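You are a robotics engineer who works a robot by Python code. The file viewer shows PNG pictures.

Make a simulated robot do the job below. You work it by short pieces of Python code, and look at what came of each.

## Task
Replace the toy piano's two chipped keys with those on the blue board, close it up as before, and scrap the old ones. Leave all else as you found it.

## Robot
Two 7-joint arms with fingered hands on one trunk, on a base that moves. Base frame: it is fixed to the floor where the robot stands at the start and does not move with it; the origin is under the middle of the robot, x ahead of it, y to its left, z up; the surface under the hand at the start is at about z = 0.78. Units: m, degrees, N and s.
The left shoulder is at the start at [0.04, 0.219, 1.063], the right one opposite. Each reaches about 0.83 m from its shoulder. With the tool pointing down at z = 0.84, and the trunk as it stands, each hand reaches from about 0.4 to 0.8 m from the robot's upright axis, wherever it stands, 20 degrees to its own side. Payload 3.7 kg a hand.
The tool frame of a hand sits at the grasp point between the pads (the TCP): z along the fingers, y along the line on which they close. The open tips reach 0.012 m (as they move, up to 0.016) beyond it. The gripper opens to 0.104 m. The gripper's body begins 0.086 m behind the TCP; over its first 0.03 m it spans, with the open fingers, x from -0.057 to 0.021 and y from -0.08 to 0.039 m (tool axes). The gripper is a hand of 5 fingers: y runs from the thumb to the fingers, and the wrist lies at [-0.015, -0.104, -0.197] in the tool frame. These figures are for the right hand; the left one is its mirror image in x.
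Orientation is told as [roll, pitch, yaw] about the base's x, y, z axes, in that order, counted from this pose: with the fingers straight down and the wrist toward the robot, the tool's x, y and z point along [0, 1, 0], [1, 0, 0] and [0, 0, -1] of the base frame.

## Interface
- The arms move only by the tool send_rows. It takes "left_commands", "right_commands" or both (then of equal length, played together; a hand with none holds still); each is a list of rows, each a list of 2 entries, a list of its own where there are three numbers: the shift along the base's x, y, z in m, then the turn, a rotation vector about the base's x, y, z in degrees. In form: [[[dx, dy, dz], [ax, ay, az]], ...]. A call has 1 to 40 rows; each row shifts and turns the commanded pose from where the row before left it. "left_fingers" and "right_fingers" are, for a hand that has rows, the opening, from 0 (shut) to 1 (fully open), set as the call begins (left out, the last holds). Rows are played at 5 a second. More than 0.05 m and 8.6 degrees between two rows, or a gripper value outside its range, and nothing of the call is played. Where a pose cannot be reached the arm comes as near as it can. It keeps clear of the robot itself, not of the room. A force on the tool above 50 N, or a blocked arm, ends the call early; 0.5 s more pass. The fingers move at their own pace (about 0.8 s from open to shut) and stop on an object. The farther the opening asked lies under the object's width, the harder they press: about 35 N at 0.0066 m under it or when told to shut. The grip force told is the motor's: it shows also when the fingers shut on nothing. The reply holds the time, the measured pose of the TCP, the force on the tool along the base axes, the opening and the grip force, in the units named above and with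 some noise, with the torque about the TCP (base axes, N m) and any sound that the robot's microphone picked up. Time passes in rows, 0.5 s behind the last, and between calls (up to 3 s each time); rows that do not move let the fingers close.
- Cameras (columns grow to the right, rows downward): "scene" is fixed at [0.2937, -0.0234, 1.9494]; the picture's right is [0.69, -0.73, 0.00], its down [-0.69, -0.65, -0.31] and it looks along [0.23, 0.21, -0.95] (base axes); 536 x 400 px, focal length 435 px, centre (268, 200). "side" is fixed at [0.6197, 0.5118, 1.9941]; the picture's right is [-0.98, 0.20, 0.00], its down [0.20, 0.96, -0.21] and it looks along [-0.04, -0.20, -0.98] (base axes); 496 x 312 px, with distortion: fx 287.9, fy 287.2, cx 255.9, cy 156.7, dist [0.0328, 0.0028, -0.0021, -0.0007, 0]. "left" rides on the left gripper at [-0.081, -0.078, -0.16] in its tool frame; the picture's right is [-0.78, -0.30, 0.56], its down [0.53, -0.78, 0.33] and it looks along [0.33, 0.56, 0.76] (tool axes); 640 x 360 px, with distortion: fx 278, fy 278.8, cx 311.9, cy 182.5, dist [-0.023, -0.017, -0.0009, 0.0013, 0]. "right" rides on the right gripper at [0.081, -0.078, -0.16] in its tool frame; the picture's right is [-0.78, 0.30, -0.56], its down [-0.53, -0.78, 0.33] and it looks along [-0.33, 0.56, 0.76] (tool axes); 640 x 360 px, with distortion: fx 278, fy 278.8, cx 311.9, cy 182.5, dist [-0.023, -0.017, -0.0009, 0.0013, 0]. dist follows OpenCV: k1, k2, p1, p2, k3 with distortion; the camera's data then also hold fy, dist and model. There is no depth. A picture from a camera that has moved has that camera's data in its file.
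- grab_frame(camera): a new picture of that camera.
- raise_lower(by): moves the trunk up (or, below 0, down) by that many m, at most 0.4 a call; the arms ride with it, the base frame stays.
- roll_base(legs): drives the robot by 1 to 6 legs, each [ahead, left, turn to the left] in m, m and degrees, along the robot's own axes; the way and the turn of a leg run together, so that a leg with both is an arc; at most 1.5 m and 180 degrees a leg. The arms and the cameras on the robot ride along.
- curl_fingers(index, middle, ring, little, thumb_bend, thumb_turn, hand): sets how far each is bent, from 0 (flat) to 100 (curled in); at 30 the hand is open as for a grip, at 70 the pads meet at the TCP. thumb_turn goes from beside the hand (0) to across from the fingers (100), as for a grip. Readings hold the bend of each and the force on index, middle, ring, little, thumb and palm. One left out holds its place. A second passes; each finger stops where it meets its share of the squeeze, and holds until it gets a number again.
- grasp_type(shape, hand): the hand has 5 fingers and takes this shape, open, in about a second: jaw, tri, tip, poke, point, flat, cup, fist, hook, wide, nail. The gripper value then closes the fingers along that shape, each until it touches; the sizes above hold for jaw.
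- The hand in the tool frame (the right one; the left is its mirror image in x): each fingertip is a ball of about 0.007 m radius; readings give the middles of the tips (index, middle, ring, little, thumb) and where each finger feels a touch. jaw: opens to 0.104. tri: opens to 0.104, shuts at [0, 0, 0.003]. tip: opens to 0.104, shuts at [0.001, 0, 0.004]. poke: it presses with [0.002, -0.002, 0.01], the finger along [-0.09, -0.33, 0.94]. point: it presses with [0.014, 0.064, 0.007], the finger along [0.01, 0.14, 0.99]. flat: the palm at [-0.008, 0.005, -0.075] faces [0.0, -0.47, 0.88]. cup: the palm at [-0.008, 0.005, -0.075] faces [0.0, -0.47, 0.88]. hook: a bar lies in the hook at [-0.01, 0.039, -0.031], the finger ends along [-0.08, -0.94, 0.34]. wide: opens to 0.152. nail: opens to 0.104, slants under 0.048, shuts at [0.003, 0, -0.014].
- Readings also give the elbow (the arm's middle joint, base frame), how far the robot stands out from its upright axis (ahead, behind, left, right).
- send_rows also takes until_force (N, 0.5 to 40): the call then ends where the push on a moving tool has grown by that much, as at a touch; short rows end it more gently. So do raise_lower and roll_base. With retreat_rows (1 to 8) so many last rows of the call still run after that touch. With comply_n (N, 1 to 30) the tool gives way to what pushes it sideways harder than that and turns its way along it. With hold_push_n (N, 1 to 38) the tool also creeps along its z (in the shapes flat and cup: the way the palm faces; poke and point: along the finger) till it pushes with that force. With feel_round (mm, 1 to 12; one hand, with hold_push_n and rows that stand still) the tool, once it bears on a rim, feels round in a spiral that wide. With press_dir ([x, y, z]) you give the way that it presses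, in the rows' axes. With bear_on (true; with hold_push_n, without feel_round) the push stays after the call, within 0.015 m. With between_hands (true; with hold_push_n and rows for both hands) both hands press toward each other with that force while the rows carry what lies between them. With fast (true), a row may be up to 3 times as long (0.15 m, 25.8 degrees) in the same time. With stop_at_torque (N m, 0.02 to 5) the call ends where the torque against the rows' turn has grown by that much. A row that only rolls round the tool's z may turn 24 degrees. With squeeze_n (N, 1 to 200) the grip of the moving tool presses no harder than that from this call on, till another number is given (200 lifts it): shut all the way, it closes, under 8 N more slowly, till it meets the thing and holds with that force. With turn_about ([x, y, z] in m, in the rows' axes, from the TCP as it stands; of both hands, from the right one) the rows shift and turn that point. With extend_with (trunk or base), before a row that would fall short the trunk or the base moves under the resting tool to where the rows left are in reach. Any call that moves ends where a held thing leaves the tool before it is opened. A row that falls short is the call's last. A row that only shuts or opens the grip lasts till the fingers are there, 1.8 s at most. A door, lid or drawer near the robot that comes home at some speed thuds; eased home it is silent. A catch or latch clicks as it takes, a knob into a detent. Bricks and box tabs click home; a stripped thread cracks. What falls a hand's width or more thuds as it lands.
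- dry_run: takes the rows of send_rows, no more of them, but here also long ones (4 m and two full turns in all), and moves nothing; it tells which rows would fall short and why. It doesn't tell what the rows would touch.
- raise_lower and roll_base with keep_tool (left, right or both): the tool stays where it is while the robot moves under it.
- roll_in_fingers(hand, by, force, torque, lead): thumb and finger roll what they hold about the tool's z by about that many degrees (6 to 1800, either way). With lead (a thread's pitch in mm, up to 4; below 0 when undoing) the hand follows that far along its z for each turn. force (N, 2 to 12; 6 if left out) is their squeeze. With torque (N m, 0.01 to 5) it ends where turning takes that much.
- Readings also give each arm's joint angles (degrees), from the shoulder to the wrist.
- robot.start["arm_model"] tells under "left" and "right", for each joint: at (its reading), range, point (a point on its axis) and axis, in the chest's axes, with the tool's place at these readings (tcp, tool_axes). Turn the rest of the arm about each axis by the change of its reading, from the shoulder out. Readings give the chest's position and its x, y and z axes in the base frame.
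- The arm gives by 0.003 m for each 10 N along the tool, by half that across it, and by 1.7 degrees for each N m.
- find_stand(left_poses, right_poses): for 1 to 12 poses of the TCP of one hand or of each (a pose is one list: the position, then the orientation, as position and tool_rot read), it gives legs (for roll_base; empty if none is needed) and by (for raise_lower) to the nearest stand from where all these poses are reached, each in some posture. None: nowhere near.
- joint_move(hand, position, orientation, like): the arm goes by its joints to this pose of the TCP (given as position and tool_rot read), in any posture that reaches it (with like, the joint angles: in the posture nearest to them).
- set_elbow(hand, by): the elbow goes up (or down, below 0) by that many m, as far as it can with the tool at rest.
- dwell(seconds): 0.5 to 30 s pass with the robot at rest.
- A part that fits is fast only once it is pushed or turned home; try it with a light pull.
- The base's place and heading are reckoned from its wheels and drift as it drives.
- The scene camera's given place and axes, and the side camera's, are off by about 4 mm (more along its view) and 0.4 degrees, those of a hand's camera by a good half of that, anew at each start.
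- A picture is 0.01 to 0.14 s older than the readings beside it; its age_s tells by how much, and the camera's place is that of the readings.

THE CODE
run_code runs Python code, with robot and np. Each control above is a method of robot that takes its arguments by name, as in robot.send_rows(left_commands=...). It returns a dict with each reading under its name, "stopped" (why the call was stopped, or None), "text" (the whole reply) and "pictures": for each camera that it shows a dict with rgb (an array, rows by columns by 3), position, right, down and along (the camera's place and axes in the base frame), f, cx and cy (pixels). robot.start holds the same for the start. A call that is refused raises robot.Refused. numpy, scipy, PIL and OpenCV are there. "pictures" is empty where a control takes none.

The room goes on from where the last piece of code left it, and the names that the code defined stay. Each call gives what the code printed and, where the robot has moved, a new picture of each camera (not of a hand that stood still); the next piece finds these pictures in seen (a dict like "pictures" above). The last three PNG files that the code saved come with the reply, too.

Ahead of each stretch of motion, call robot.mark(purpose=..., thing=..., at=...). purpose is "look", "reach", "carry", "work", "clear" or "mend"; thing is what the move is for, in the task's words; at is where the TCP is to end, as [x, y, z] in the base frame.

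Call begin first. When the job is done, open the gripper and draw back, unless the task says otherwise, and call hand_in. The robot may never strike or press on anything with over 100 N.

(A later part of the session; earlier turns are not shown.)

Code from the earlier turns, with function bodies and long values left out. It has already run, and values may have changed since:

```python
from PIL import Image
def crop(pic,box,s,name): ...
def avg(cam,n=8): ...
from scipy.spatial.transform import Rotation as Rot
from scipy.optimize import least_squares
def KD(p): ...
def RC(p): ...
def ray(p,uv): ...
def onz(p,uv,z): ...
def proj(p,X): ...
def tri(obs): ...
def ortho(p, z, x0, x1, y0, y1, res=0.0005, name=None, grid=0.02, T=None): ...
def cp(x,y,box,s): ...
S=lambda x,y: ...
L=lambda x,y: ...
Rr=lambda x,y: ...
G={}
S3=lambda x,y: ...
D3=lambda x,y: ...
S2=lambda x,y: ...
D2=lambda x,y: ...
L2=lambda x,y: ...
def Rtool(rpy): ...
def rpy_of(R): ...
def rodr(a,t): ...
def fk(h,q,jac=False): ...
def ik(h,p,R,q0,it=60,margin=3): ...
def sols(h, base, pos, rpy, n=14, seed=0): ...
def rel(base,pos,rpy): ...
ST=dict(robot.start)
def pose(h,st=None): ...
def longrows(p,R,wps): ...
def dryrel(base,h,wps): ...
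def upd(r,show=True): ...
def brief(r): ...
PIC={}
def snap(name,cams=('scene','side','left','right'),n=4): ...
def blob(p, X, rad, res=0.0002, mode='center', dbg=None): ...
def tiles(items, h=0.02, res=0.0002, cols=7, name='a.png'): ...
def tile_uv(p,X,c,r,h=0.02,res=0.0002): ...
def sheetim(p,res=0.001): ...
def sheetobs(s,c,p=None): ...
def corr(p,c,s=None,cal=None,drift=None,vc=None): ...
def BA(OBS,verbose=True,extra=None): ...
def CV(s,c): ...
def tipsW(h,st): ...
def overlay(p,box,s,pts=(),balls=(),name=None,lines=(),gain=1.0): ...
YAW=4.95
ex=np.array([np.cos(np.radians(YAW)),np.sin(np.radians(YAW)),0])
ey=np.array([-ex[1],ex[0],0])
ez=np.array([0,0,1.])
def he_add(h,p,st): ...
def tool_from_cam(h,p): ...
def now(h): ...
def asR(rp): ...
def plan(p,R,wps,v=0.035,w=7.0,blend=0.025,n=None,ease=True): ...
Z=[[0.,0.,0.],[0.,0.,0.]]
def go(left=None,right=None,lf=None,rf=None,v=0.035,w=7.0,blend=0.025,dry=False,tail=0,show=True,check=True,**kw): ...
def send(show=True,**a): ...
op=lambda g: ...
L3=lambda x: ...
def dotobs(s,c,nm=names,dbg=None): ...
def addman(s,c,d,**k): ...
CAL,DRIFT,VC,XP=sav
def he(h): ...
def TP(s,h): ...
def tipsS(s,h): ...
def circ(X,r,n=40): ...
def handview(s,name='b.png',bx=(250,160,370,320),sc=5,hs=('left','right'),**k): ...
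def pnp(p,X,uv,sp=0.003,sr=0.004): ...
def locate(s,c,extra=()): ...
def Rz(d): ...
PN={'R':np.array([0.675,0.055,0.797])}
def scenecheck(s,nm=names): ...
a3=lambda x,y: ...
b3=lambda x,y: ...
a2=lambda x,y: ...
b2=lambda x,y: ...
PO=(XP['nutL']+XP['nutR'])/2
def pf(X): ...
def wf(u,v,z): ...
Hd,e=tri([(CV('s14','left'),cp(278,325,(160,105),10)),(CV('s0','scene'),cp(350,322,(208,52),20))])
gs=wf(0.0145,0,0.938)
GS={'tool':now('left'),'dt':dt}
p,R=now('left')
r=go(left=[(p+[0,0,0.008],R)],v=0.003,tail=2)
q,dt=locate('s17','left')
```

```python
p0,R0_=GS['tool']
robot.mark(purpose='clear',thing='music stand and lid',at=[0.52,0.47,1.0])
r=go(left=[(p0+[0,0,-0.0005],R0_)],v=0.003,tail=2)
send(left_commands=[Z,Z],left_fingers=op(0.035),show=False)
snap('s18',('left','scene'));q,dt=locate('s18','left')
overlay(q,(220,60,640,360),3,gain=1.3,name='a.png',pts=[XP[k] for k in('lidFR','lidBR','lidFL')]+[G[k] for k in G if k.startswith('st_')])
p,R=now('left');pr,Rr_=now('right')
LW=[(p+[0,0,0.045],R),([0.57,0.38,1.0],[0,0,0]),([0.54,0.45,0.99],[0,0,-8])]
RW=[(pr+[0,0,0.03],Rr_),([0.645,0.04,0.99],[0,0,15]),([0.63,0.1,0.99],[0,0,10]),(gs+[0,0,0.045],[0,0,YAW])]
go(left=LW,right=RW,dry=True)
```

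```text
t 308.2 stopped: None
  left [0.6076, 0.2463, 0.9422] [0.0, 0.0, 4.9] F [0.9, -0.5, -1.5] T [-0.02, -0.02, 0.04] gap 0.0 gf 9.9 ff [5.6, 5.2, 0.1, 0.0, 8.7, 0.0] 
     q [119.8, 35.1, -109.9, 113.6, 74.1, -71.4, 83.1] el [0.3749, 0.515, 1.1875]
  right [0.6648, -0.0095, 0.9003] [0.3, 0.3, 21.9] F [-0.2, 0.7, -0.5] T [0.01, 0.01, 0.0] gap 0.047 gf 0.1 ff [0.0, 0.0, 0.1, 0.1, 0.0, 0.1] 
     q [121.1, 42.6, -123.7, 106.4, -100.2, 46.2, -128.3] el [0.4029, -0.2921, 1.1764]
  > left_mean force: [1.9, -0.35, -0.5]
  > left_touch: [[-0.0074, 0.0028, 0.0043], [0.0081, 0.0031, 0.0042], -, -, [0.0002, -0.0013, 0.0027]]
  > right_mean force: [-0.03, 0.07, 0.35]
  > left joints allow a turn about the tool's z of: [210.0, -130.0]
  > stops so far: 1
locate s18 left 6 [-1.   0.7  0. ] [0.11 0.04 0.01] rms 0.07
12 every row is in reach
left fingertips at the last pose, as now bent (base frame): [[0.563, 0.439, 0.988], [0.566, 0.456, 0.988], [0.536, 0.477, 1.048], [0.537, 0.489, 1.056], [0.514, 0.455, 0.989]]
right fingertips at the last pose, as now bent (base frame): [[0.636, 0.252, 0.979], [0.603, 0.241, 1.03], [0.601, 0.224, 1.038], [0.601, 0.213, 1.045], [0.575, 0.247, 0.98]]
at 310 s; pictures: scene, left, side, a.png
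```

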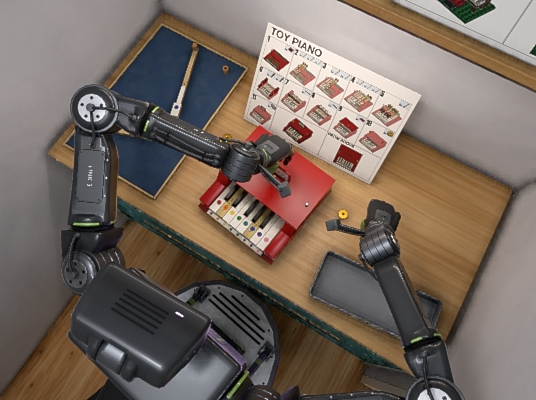

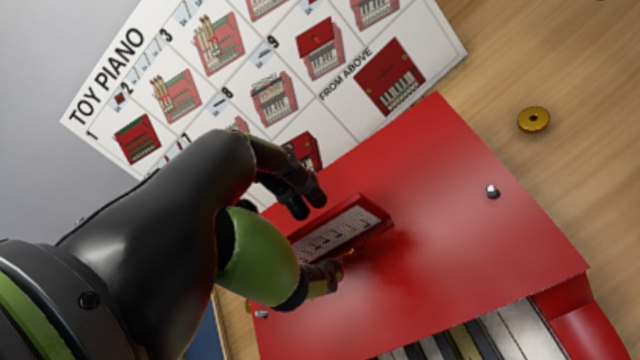

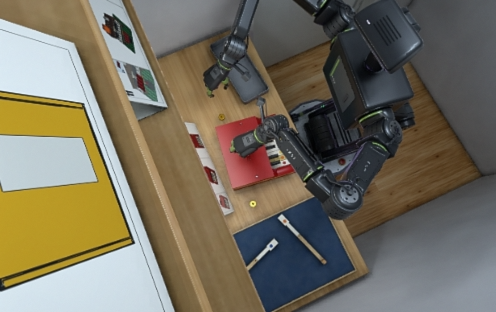

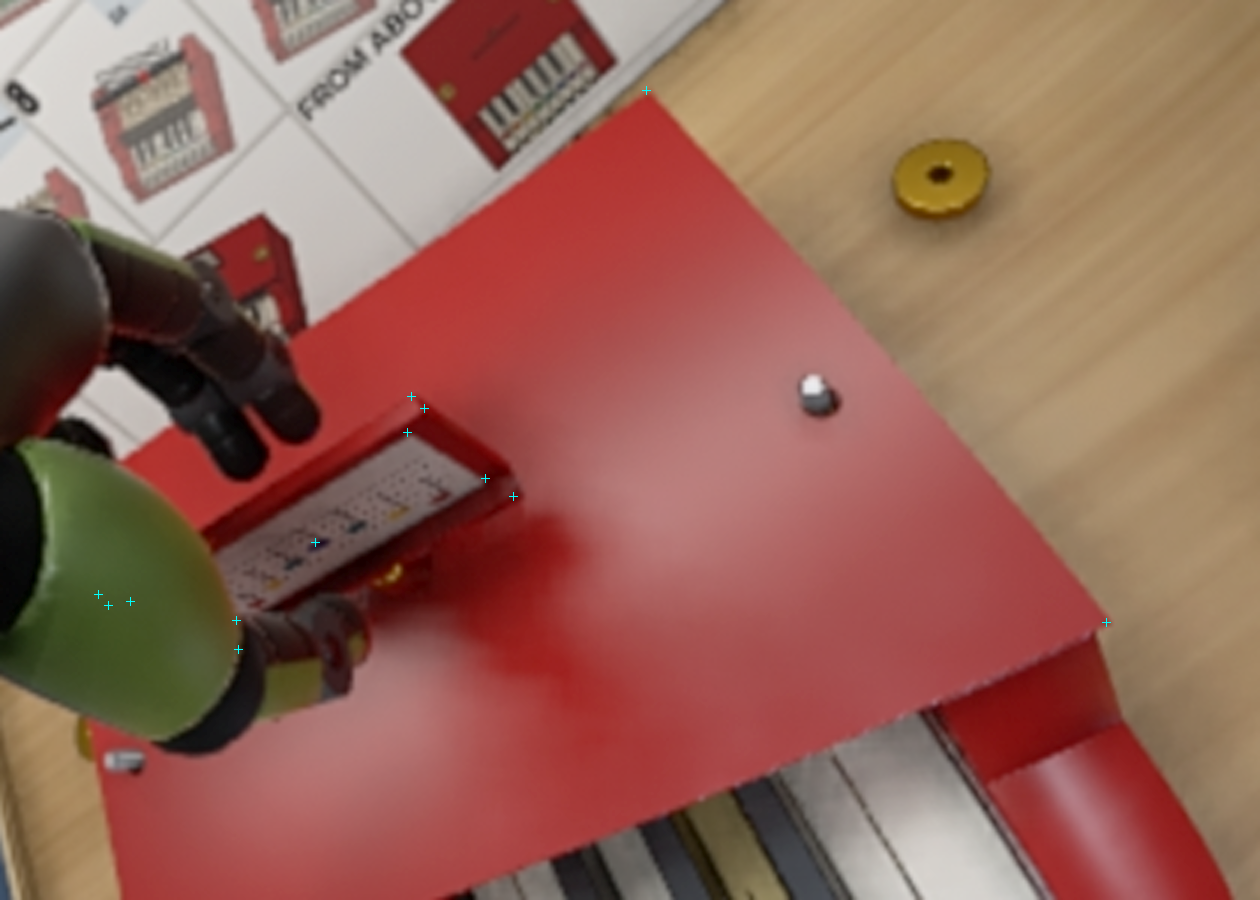

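```python
def go2(left,right,lag=0,lf=None,rf=None,v=0.035,w=7.0,blend=0.03,show=True,**kw):
    # lag>0: the right hand starts so many rows later; lag<0: the left
    a=plan(*now('left'),left,v,w,blend);b=plan(*now('right'),right,v,w,blend)
    a=[Z]*max(0,-lag)+a;b=[Z]*max(0,lag)+b;N=max(len(a),len(b));a+=[Z]*(N-len(a));b+=[Z]*(N-len(b))
    t=robot.dry_run(left_commands=a,right_commands=b)['text']
    if 'short' in t: raise RuntimeError(t)
    if lf is not None: kw['left_fingers']=float(lf)
    if rf is not None: kw['right_fingers']=float(rf)
    return send(show=show,left_commands=a,right_commands=b,**kw)
LW=[(p+[0,0,0.045],R),([0.57,0.38,1.0],[0,0,-10]),([0.55,0.46,0.99],[0,0,-28])]
robot.mark(purpose='reach',thing='lid, by its music stand',at=L3(gs))
r=go2(LW,RW,lag=2,show=False)
r=upd(robot.grasp_type(shape='tri',hand='right'));print(r['right_fingertips'])
snap('s19',('left','right'));print(TP('s19','right')[0],gs);q,dt=locate('s19','right')
overlay(q,(180,140,400,340),5,gain=1.5,name='a.png',balls=[(X+dt,0.007) for X in tipsS('s19','right')[[0,1,4]]],pts=[G[k] for k in G if k.startswith('st_')]);
```

```text
t 314.5 stopped: None
  left [0.5499, 0.4619, 0.993] [0.0, -0.2, -28.2] F [-0.4, 0.5, -0.6] T [0.01, 0.0, 0.02] gap 0.0358 gf 0.1 ff [0.0, 0.0, 0.1, 0.1, 0.0, 0.0] 
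     q [123.1, 76.8, -102.8, 108.6, 102.9, -68.8, 0.8] el [0.2059, 0.6409, 1.1041]
  right [0.6061, 0.2502, 0.9818] [-0.4, 0.0, 5.2] F [0.0, 1.1, -0.5] T [-0.03, 0.02, 0.03] gap 0.0919 gf 0.0 ff [0.1, 0.1, 0.0, 0.0, 0.1, 0.0] 
     q [127.3, -3.2, -111.4, 84.7, -87.6, 68.1, -93.8] el [0.4326, -0.0517, 1.2412]
  > stops so far: 1
[[0.0088, 0.0584, 0.0028], [-0.009, 0.0524, 0.0042], [-0.0252, -0.0073, -0.0559], [-0.0366, -0.008, -0.0621], [0.0006, -0.0585, 0.0025]]
[0.6059 0.2495 0.9816] [0.607  0.2477 0.938 ]
locate s19 right 7 [-0.5 -0.6  0.4] [-0.08 -0.   -0.03] rms 0.11
at 316 s; pictures: scene, right, left, side, a.png
```

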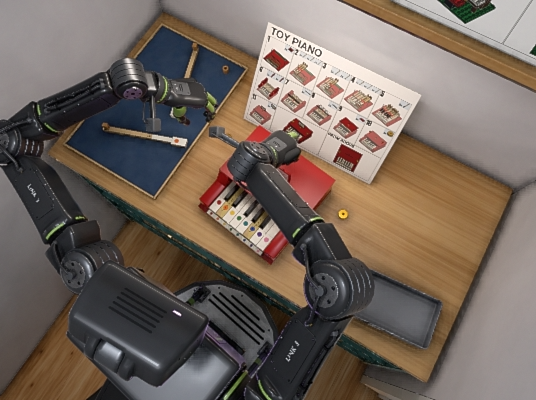

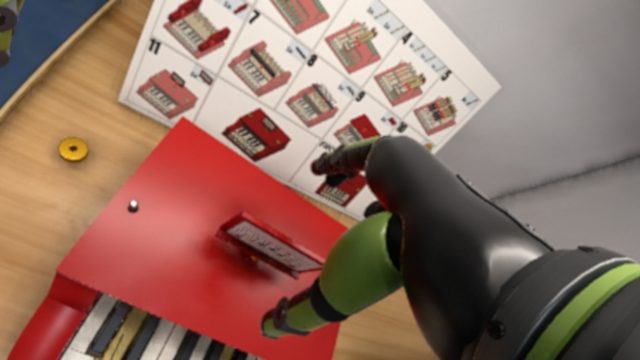

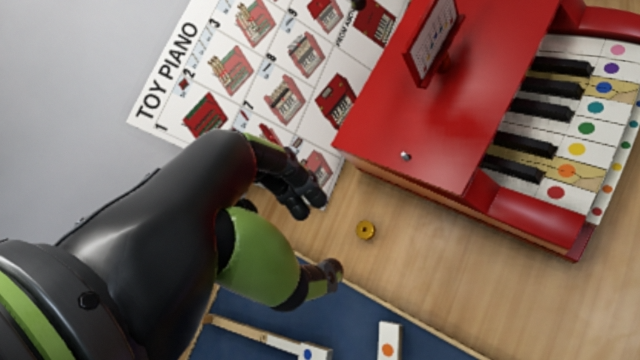

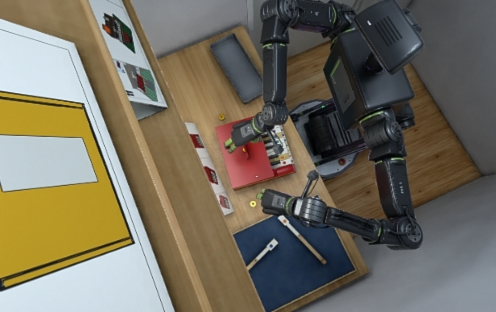

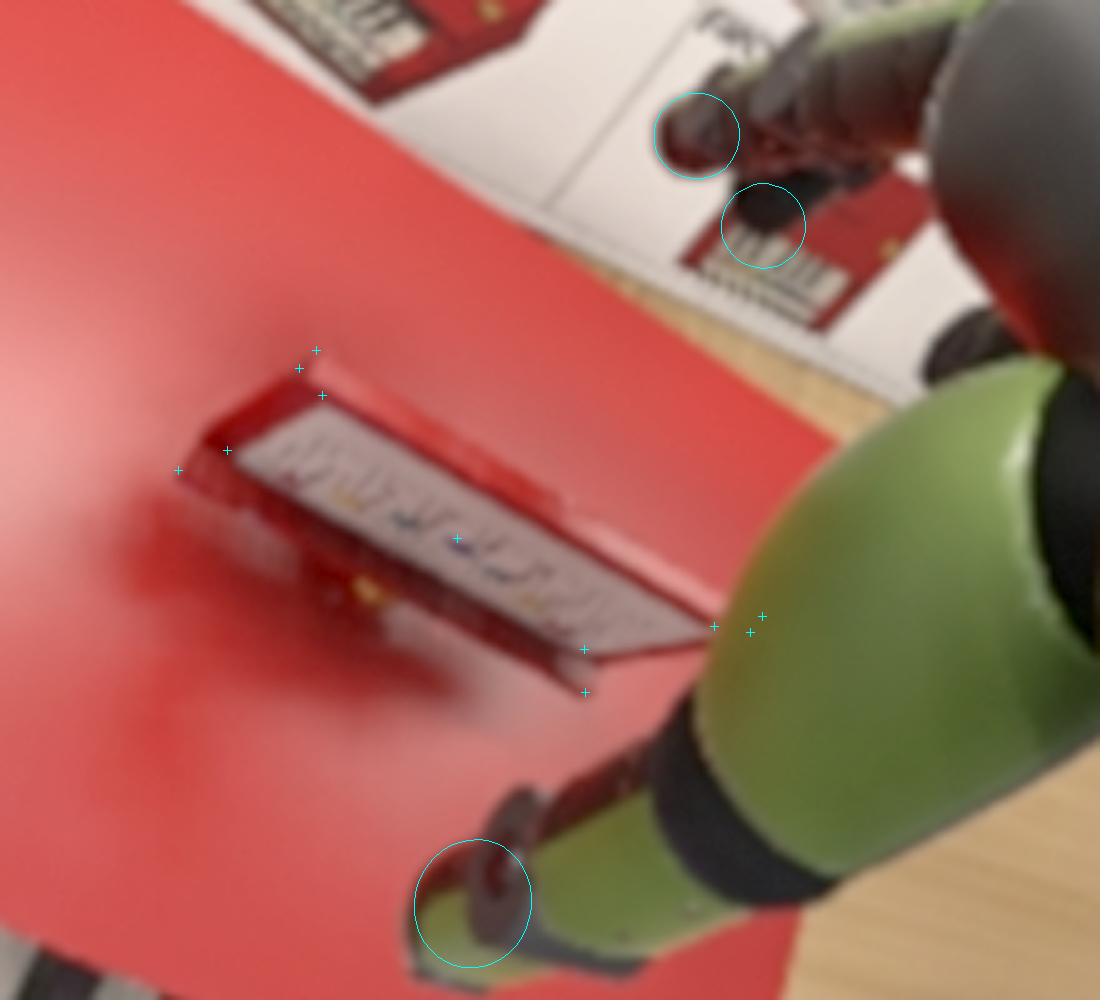

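```python
gs2=gs+[-0.0008,0,0]
r=go(right=[(gs2-dt*[1,1,0],[0,0,YAW])],rf=op(0.022),v=0.014,squeeze_n=14,show=False);print(now('right')[0])
r=send(right_commands=[Z],right_fingers=0.0,squeeze_n=14);print(r['right_fingertips'])
snap('s20',('left','right'));q,dt=locate('s20','right');LID={'tool':now('right'),'dt':dt}
p,R=now('right')
robot.mark(purpose='carry',thing='lid with music stand (to the table at the right)',at=[0.84,-0.11,0.85])
r=go(right=[(p+[0,0,0.03],R)],v=0.005,tail=2)
snap('s21',('left','right'));q,dt=locate('s21','right');ql,_=locate('s21','left')
overlay(ql,(300,0,640,270),4,gain=1.4,name='a.png',pts=[XP[k]+[0,0,0.03] for k in('lidFR','lidBR','lidFL','lidBL')]);
```

```text
[0.6062 0.2487 0.9396]
t 321.1 stopped: None
  left [0.5501, 0.462, 0.9928] [0.0, -0.2, -28.2] F [-0.4, 0.8, -0.3] T [-0.01, 0.01, 0.0] gap 0.0358 gf 0.0 ff [0.0, 0.0, 0.1, 0.0, 0.0, 0.0] 
     q [123.0, 76.9, -102.8, 108.6, 102.8, -68.8, 0.8] el [0.2059, 0.6409, 1.1041]
  right [0.6079, 0.2485, 0.9392] [0.3, 0.0, 4.5] F [1.6, -0.4, 2.1] T [0.04, -0.06, -0.07] gap 0.0 gf 14.1 ff [6.9, 4.6, 0.0, 0.1, 8.8, 0.0] 
     q [118.8, -1.6, -108.5, 87.8, -98.0, 70.8, -88.3] el [0.4603, -0.0561, 1.2064]
  > left_mean force: [-0.16, 0.05, -0.05]
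  > right_mean force: [1.03, -0.03, 0.55]
  > right_touch: [[0.0091, 0.0029, 0.0047], [-0.0096, 0.0024, 0.0037], -, -, [0.0002, -0.0015, 0.0032]]
  > right joints allow a turn about the tool's z of: [50.0, -60.0]
  > stops so far: 1
[[0.0088, 0.0069, 0.0053], [-0.0093, 0.0075, 0.0038], [-0.0251, -0.0068, -0.0571], [-0.0357, -0.0073, -0.0629], [-0.0005, -0.0064, 0.0036]]
locate s20 right 6 [-0.1 -0.6 -0.1] [-0.02  0.02 -0.03] rms 0.14
t 323.4 stopped: None
  left [0.55, 0.4619, 0.9929] [0.0, -0.2, -28.2] F [-0.2, -0.3, -0.1] T [-0.02, -0.03, 0.05] gap 0.0358 gf 0.0 ff [0.1, 0.1, 0.0, 0.0, 0.0, 0.0] 
     q [123.0, 76.9, -102.8, 108.6, 102.8, -68.8, 0.8] el [0.2059, 0.6409, 1.1041]
  right [0.608, 0.2497, 0.9695] [0.3, 0.1, 4.6] F [-0.4, -0.2, -1.2] T [-0.01, 0.0, -0.01] gap 0.0 gf 13.2 ff [7.1, 6.1, 0.0, 0.0, 13.1, 0.1] 
     q [121.1, -1.1, -106.1, 86.1, -95.1, 73.0, -91.7] el [0.4538, -0.0643, 1.2161]
  > left_mean force: [0.34, 0.22, -0.04]
  > right_mean force: [-0.26, -0.15, -2.48]
  > right_touch: [[0.0089, 0.0023, 0.0032], [-0.0101, 0.0031, 0.0038], -, -, [0.0002, -0.0023, 0.0034]]
  > right joints allow a turn about the tool's z of: [50.0, -60.0]
  > stops so far: 1
locate s21 right 6 [-0.8  1.4  0.2] [-0.02  0.01  0.04] rms 0.14
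locate s21 left 11 [-0.3 -0.4 -0.1] [-0.03  0.04 -0.  ] rms 0.10
at 324 s; pictures: scene, right, side, a.png
```

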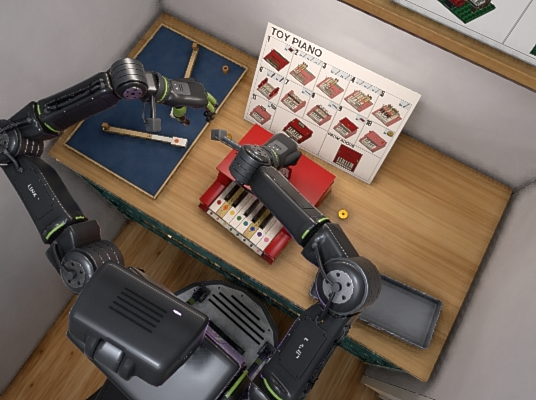

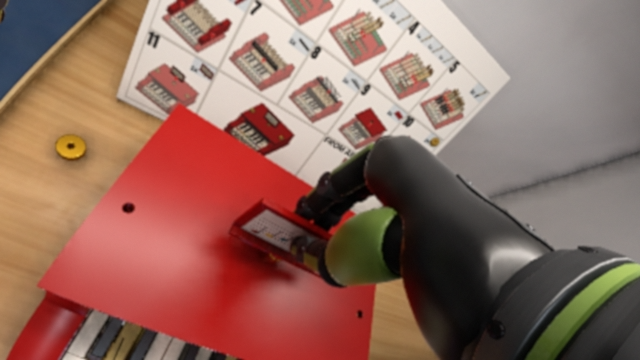

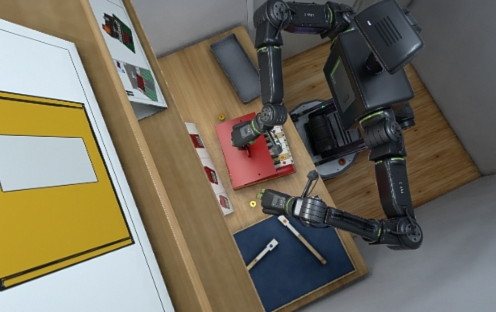

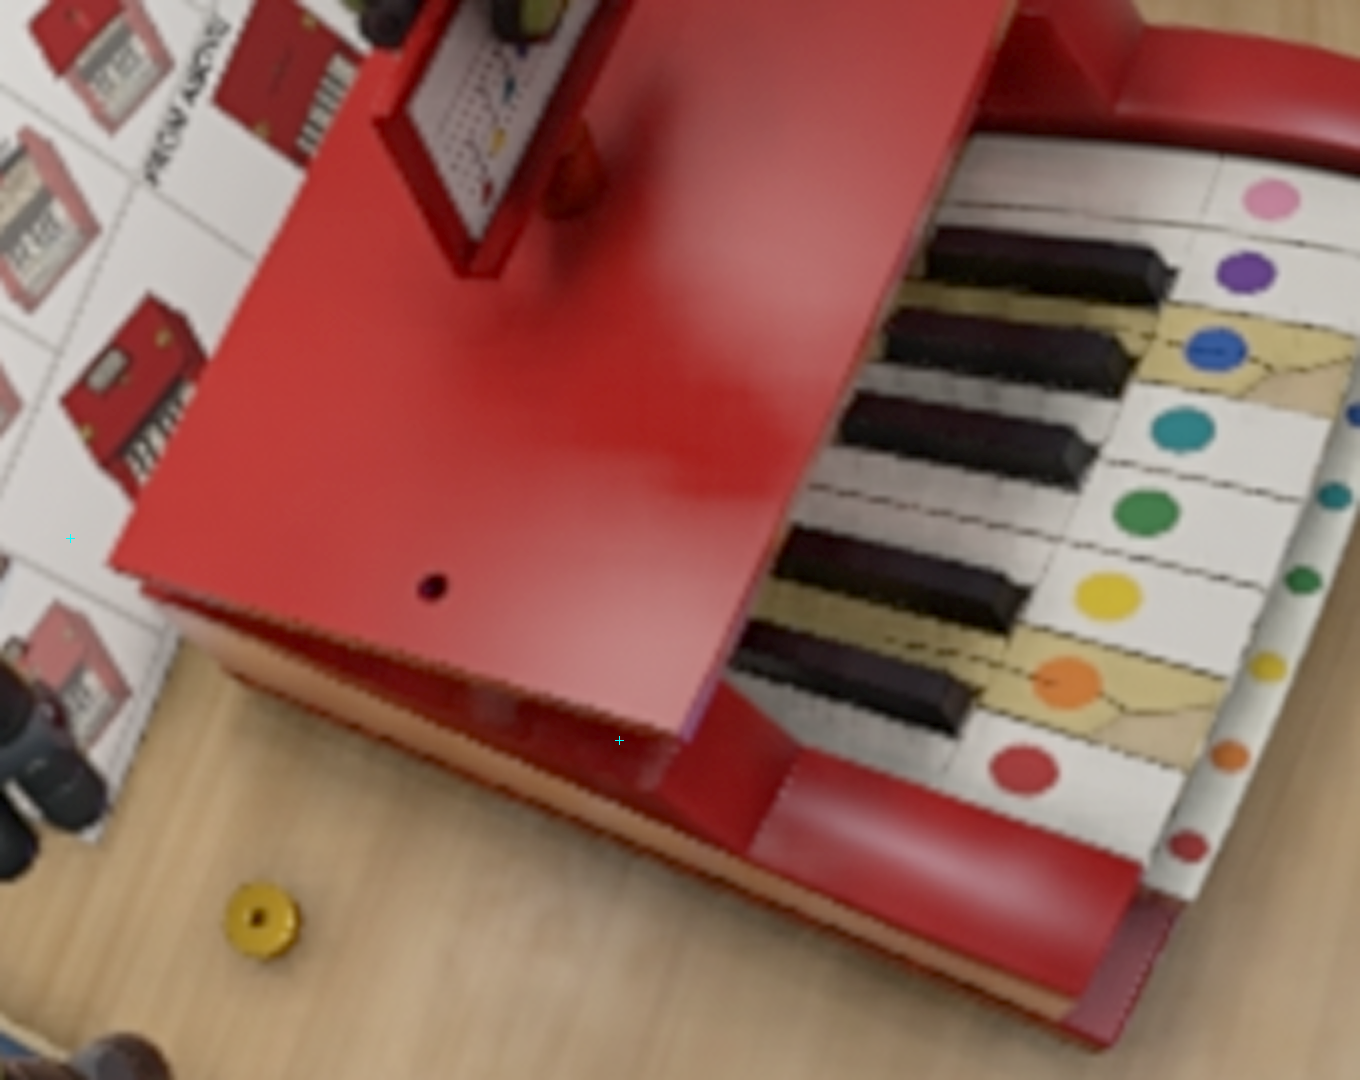

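```python
LIDM={k:XP[k].copy() for k in('lidFL','lidFR','lidBL','lidBR')};LIDM['holeL']=wf(0,0.112,0.8754);LIDM['holeR']=wf(0,-0.112,0.8754)
for k in('papTL','papBL','papTR','papBR','blue'): LIDM[k]=G['st_'+k]
def fitrigid(obs,c0,x0=None,sp=None):
    # obs: (pic, model point, uv); turn about c0
    f=lambda x,X:Rot.from_rotvec(x[3:]).apply(np.array(X)-c0)+c0+x[:3]
    def res(x):
        r=np.concatenate([proj(p,f(x,X))[0]-uv for p,X,uv in obs])/0.4
        return r if sp is None else np.r_[r,(x-(0 if x0 is None else x0))/sp]
    r=least_squares(res,np.zeros(6) if x0 is None else x0,x_scale=0.001)
    return r.x,(lambda X:f(r.x,X)),(r.fun*0.4).round(1)
l4=lambda x,y:cp(x,y,(300,0),4)
obs=[(ql,LIDM['lidBL'],l4(110,565)),(ql,LIDM['lidFL'],l4(678,733)),(ql,LIDM['holeL'],l4(433,587)),(ql,LIDM['papBL'],l4(477,240)),(ql,LIDM['papTL'],l4(407,107)),
(q,LIDM['holeL'],[128,207.5]),(q,LIDM['holeR'],[360,314]),(q,LIDM['lidBL'],[177.5,103]),(q,LIDM['lidFL'],[38,285.5])]
x,f,e=fitrigid(obs,gs,np.array([0,0,0.03,0,0,0]));print(x[:3],np.degrees(x[3:]),e)
for k in LIDM: print(k,pf(f(LIDM[k])))
print(ST['right_fingertips'])
```

```text
[-0.0016 -0.0009  0.0295] [-1.5876  3.3574  2.296 ] [-0.7 -0.3  0.8 -0.2  0.7 -0.1 -0.4  0.7  0.   0.3  0.6  0.3  0.  -1.2  1.6  0.5 -1.4 -0.2]
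lidFL [-0.0754  0.1243  0.9073]
lidFR [-0.0653 -0.135   0.9127]
lidBL [0.0937 0.1305 0.8969]
lidBR [ 0.1035 -0.1284  0.9024]
holeL [-0.01    0.1091  0.9036]
holeR [-0.0009 -0.1147  0.9083]
papTL [0.0097 0.0384 0.9784]
papBL [0.0069 0.0378 0.9359]
papTR [ 0.0131 -0.0401  0.9787]
papBR [ 0.0104 -0.0414  0.9362]
blue [ 0.01   -0.0008  0.9536]
[[0.0084, 0.0052, 0.0053], [-0.0088, 0.0072, 0.0038], [-0.0251, -0.005, -0.0648], [-0.0373, -0.0056, -0.0696], [0.0003, -0.0083, 0.0031]]
at 324 s; pictures: none, as the robot has not moved
```

```python
p,R=now('right');Rl=Rz(5)@R
LP=np.array([0.84,-0.125,0.851])
r=go(right=[(p+[0,0,0.02],R),([0.69,0.02,0.99],Rz(3)@R),([0.77,-0.11,0.96],Rl),(LP+[0,0,0.05],Rl),(LP+[0,0,0.028],Rl)],v=0.022,blend=0.04)
snap('s22')
crop(PIC['s22']['left'],(300,0,640,280),4,'a.png');crop(PIC['s22']['scene'],(180,110,350,280),6,'b.png')
```

```text
t 330.0 stopped: None
  left [0.5498, 0.4616, 0.9931] [0.0, -0.2, -28.2] F [0.3, 0.0, -0.2] T [0.01, 0.01, 0.0] gap 0.0358 gf 0.2 ff [0.0, 0.0, 0.1, 0.1, 0.0, 0.0] 
     q [123.2, 77.1, -102.7, 108.5, 103.0, -69.0, 0.6] el [0.206, 0.6402, 1.1058]
  right [0.8393, -0.1219, 0.8796] [0.4, -0.1, 9.7] F [0.1, -1.1, -2.6] T [0.04, 0.0, -0.01] gap 0.0 gf 14.2 ff [7.1, 6.1, 0.1, 0.0, 13.0, 0.0] 
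     q [99.7, 34.2, -107.4, 54.5, -86.3, 48.9, -163.3] el [0.4591, -0.2492, 1.0988]
  > right_touch: [[0.0081, 0.0018, 0.004], [-0.0093, 0.0029, 0.0038], -, -, [-0.0001, -0.0031, 0.0025]]
  > right joints allow a turn about the tool's z of: [70.0, 0.0]
  > stops so far: 1
at 330 s; pictures: scene, right, side, a.png, b.png
```

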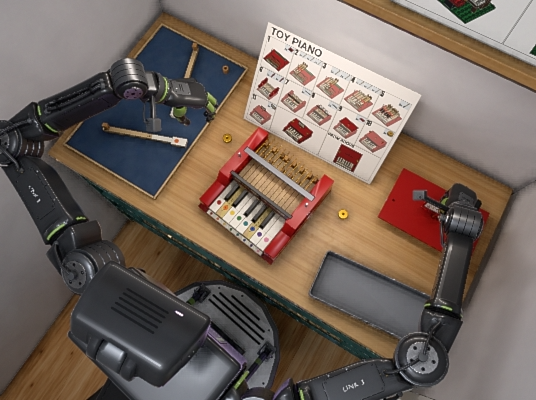

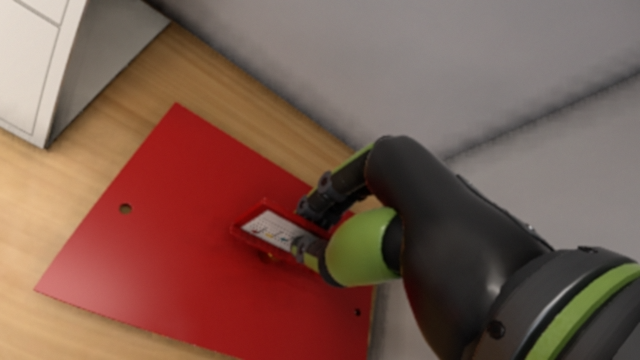

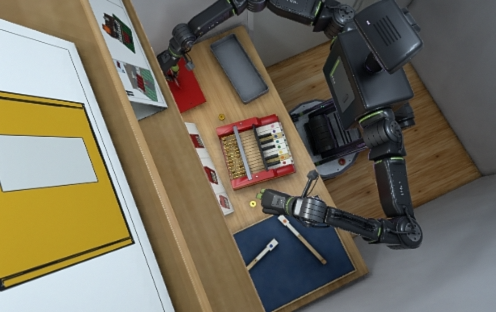

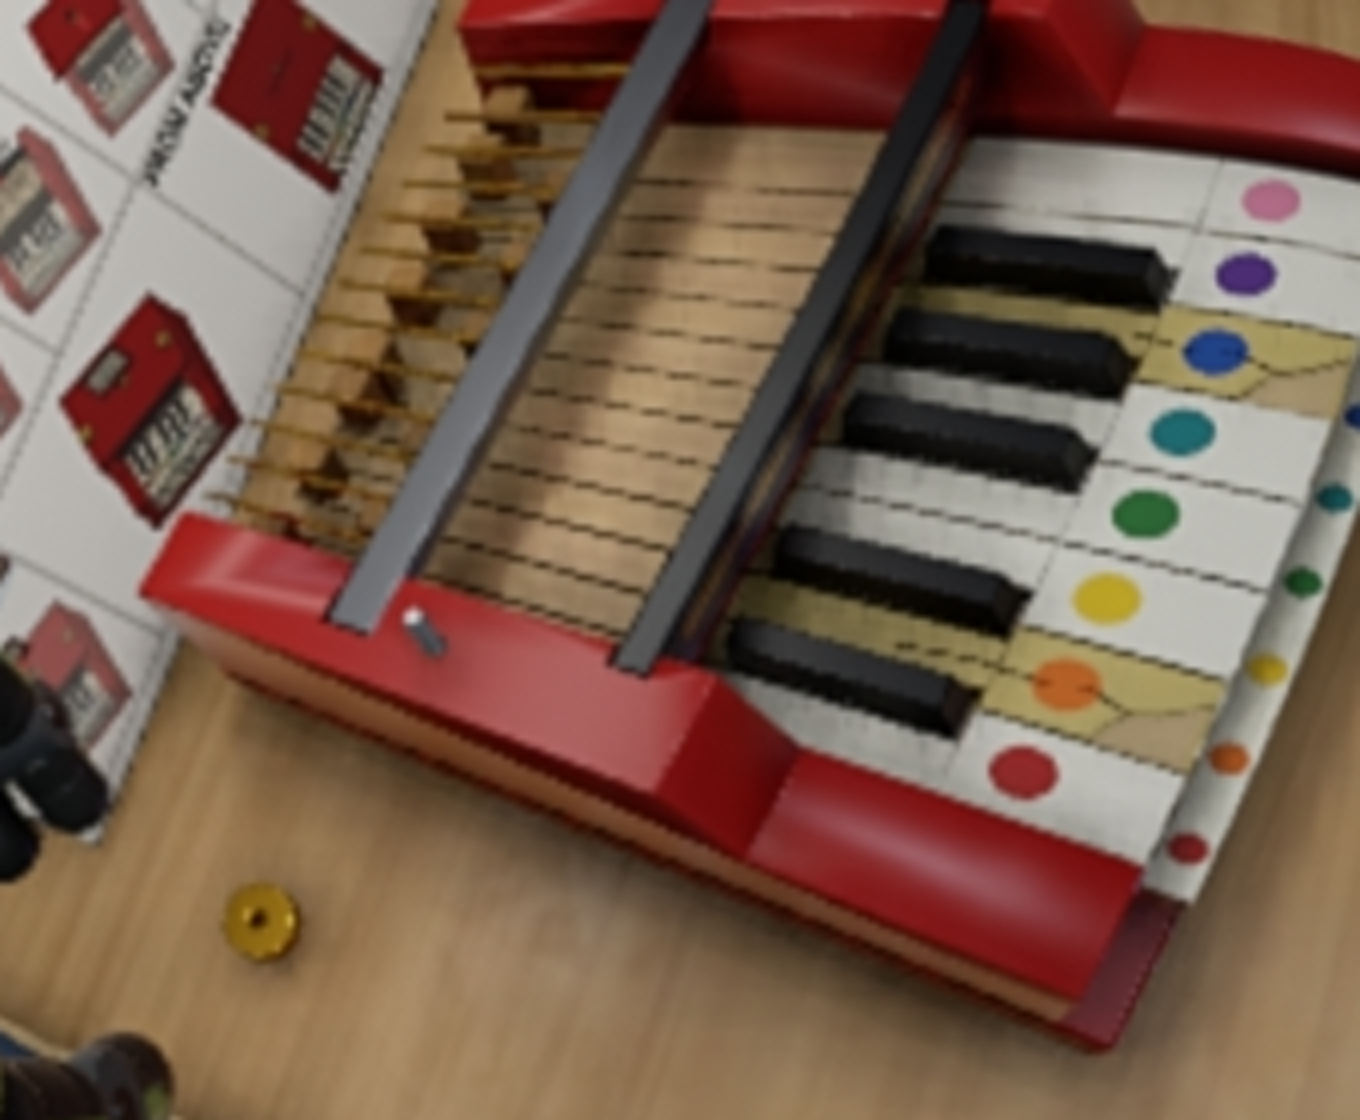

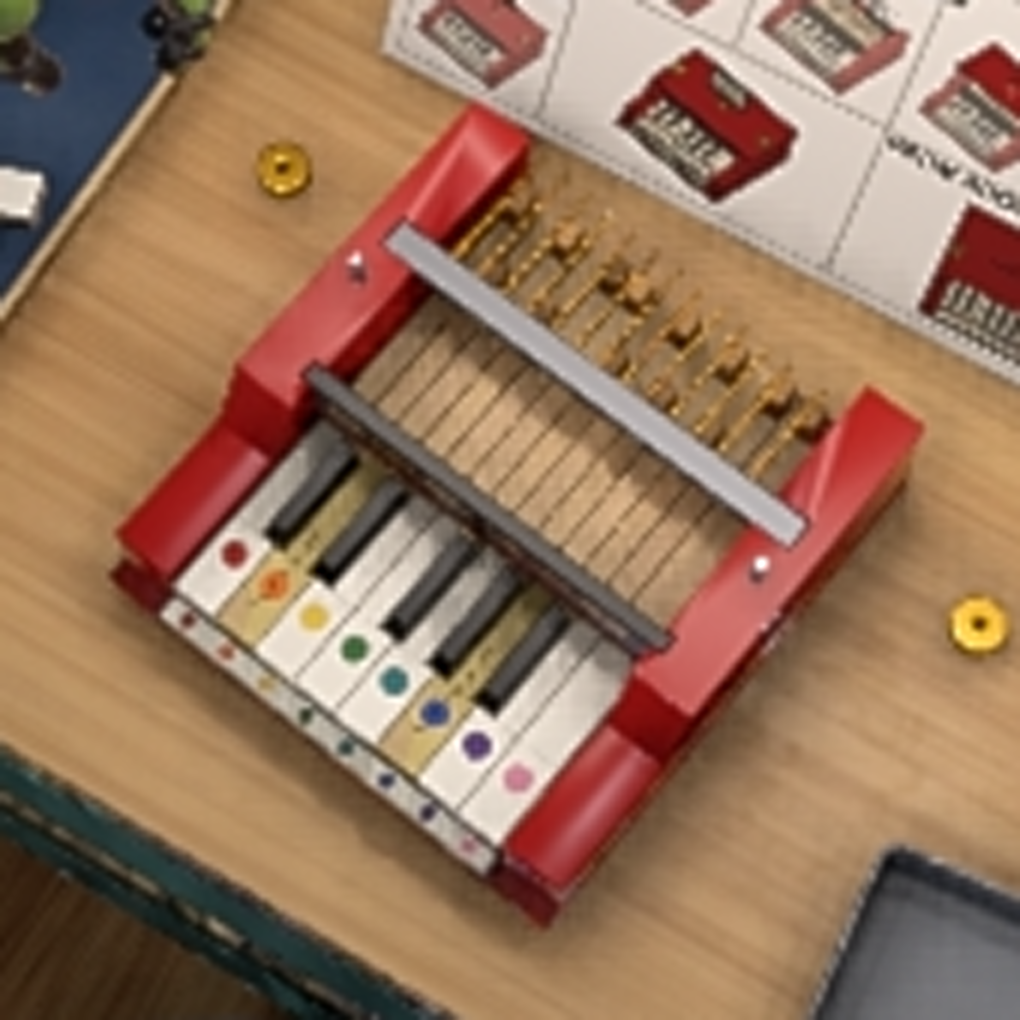

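```python
p,R=now('right')
r=go(right=[([p[0],p[1],0.843],R)],v=0.005,until_force=4,tail=0)
r=upd(robot.dwell(seconds=0.5),False);print(r['right_mean force'],now('right')[0])
snap('s23',('right',))
# study the inside
TPF=lambda pts:PO+np.outer(pts[:,0],ex)+np.outer(pts[:,1],ey)+np.outer(pts[:,2],ez)
ql,_=locate('s22','left')
a=ortho(ql,0.869,-0.11,0.12,-0.135,0.135,0.0004,None,0.02,T=TPF);b=ortho(CV('s22','side'),0.869,-0.11,0.12,-0.135,0.135,0.0004,None,0.02,T=TPF)
c=ortho(ql,0.827,-0.17,0.12,-0.135,0.135,0.0004,None,0.02,T=TPF);d=ortho(CV('s22','scene'),0.827,-0.17,0.12,-0.135,0.135,0.0004,None,0.02,T=TPF)
Image.fromarray(np.hstack([a,b])).save('a.png');Image.fromarray(np.hstack([c,d])).save('b.png')
```

```text
t 332.4 stopped: stopped in row 9 (right hand): the force on the tool changed by as much as was asked; the commanded pose now lies on the row's line, as far along as the tool got
  left [0.5498, 0.4616, 0.993] [0.0, -0.2, -28.2] F [-0.2, -0.6, 0.5] T [-0.01, -0.01, 0.02] gap 0.0358 gf 0.0 ff [0.0, 0.0, 0.0, 0.0, 0.1, 0.1] 
     q [123.1, 77.0, -102.7, 108.5, 103.0, -68.9, 0.6] el [0.206, 0.6402, 1.1058]
  right [0.841, -0.1217, 0.85] [0.4, -0.2, 9.7] F [0.4, 0.0, -1.1] T [0.01, -0.01, -0.01] gap 0.0 gf 14.2 ff [7.2, 6.0, 0.0, 0.0, 12.9, 0.0] 
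     q [96.8, 34.0, -107.6, 54.2, -87.4, 46.0, -162.7] el [0.4639, -0.2505, 1.083]
  > right_touch: [[0.0081, 0.0015, 0.0043], [-0.0092, 0.003, 0.0039], -, -, [-0.0001, -0.0032, 0.0034]]
  > right joints allow a turn about the tool's z of: [70.0, 0.0]
  > stops so far: 1
  > stopped in row 9 (right hand): the force on the tool changed by as much as was asked; the commanded pose now lies on the row's line, as far along as the tool got
[0.32, 0.22, -1.29] [ 0.8392 -0.1234  0.8505]
locate s22 left 12 [ 1.4 -0.5 -0.5] [-0.03 -0.02 -0.  ] rms 0.09
at 333 s; pictures: scene, right, side, a.png, b.png
```

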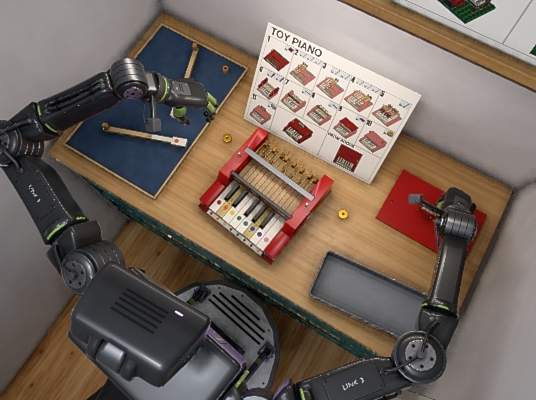

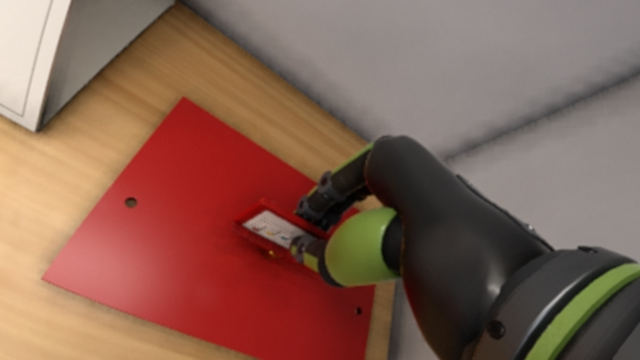

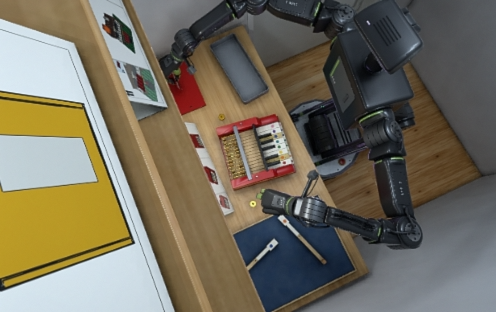

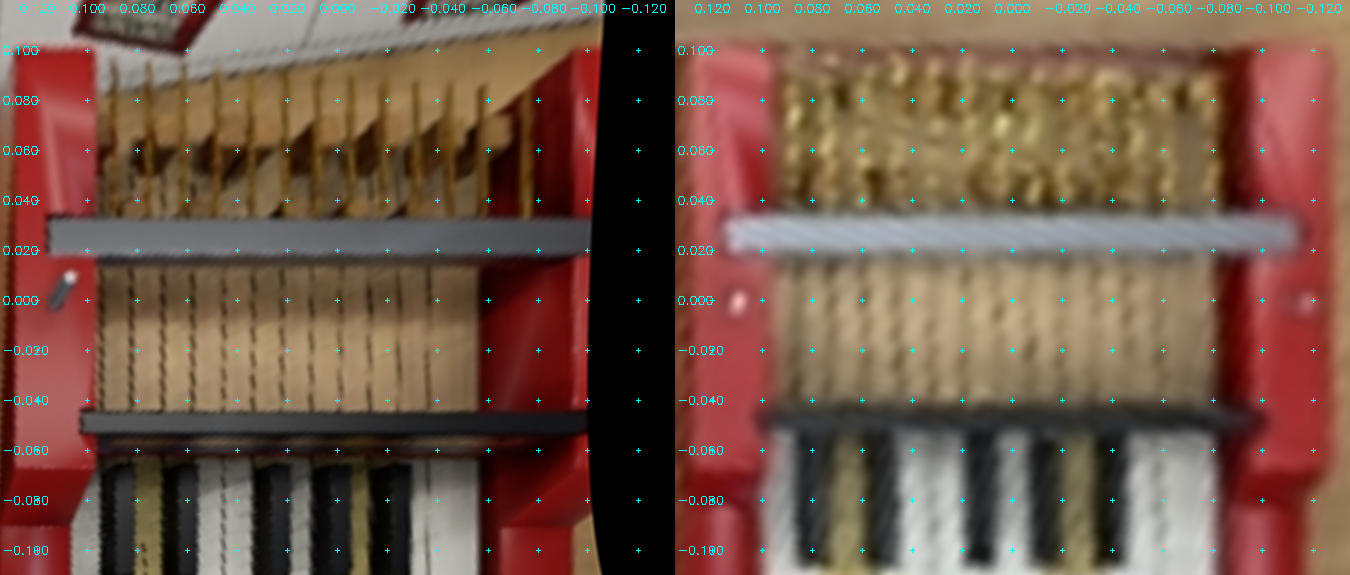

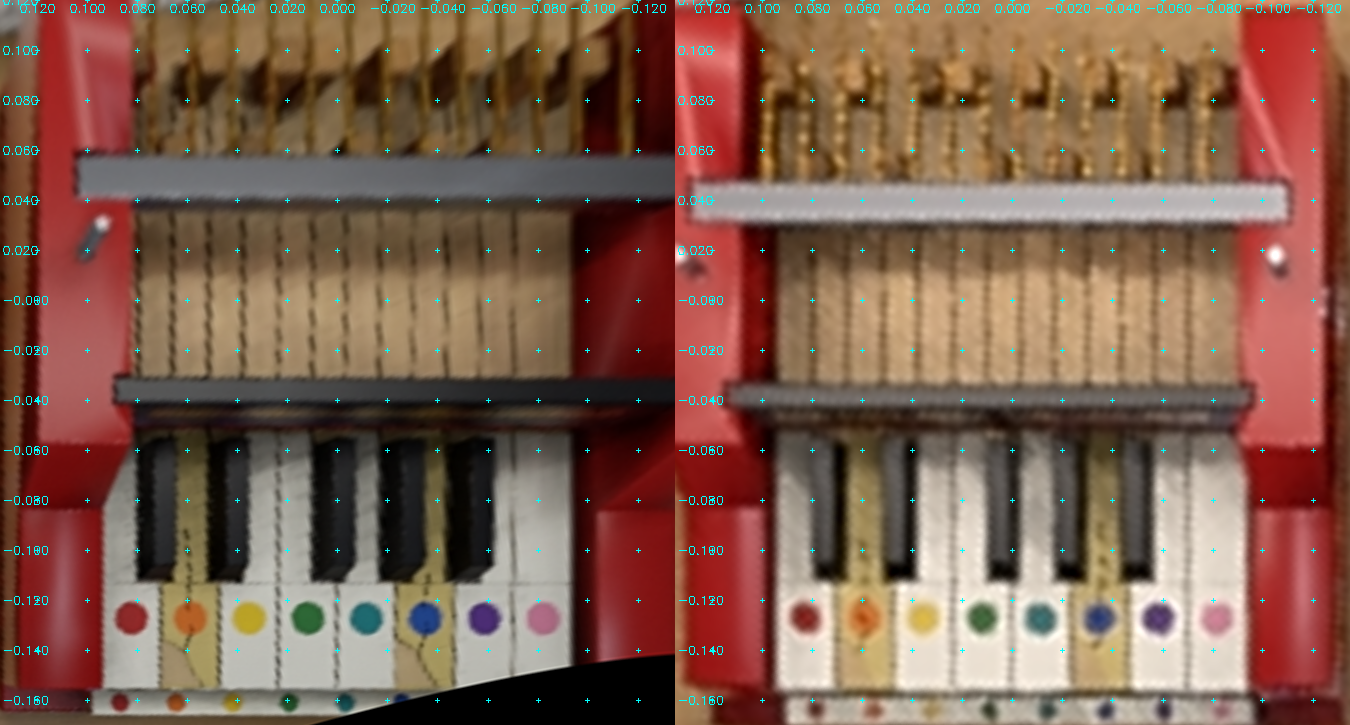

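```python
LID['place']=now('right');p,R=now('right')
robot.mark(purpose='clear',thing='lid',at=L3(p+[0,0,0.05]))
send(right_commands=[Z,Z],right_fingers=op(0.04),show=False)
snap('s24',('right',))
robot.mark(purpose='reach',thing='tine bar',at=L3(wf(0.026,0,0.868)))
r=go(right=[(p+[0,0,0.05],R),([0.75,-0.04,0.94],[0,0,8]),(wf(0.03,-0.03,0.93),[0,0,YAW]),(wf(0.026,0,0.915),[0,0,YAW])],blend=0.04)
snap('s25',n=6);q,dt=locate('s25','right');ql,_=locate('s25','left')
overlay(q,(100,100,400,340),5,gain=1.4,name='a.png');overlay(ql,(330,0,520,170),7,gain=1.4,name='b.png');
```

```text
t 339.5 stopped: None
  left [0.5497, 0.4619, 0.9932] [0.0, -0.2, -28.2] F [-0.4, 0.2, 1.0] T [-0.02, -0.03, -0.02] gap 0.0358 gf 0.0 ff [0.0, 0.1, 0.0, 0.1, 0.0, 0.0] 
     q [123.1, 76.8, -102.7, 108.5, 102.9, -68.9, 0.9] el [0.2082, 0.6397, 1.1058]
  right [0.619, 0.2491, 0.9158] [-0.2, 0.3, 5.1] F [1.2, 0.9, 0.1] T [0.0, -0.03, 0.02] gap 0.0403 gf 0.0 ff [0.0, 0.0, 0.0, 0.0, 0.1, 0.0] 
     q [113.7, -1.5, -107.5, 86.0, -102.6, 71.7, -89.6] el [0.4697, -0.0583, 1.1815]
  > right joints allow a turn about the tool's z of: [50.0, -60.0]
  > stops so far: 1
locate s25 right 5 [-0.1  0.2  0.4] [-0.01 -0.03  0.01] rms 0.15
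locate s25 left 12 [ 1.3 -0.6 -0.6] [-0.02 -0.03  0.  ] rms 0.08
at 339 s; pictures: scene, right, side, a.png, b.png
```

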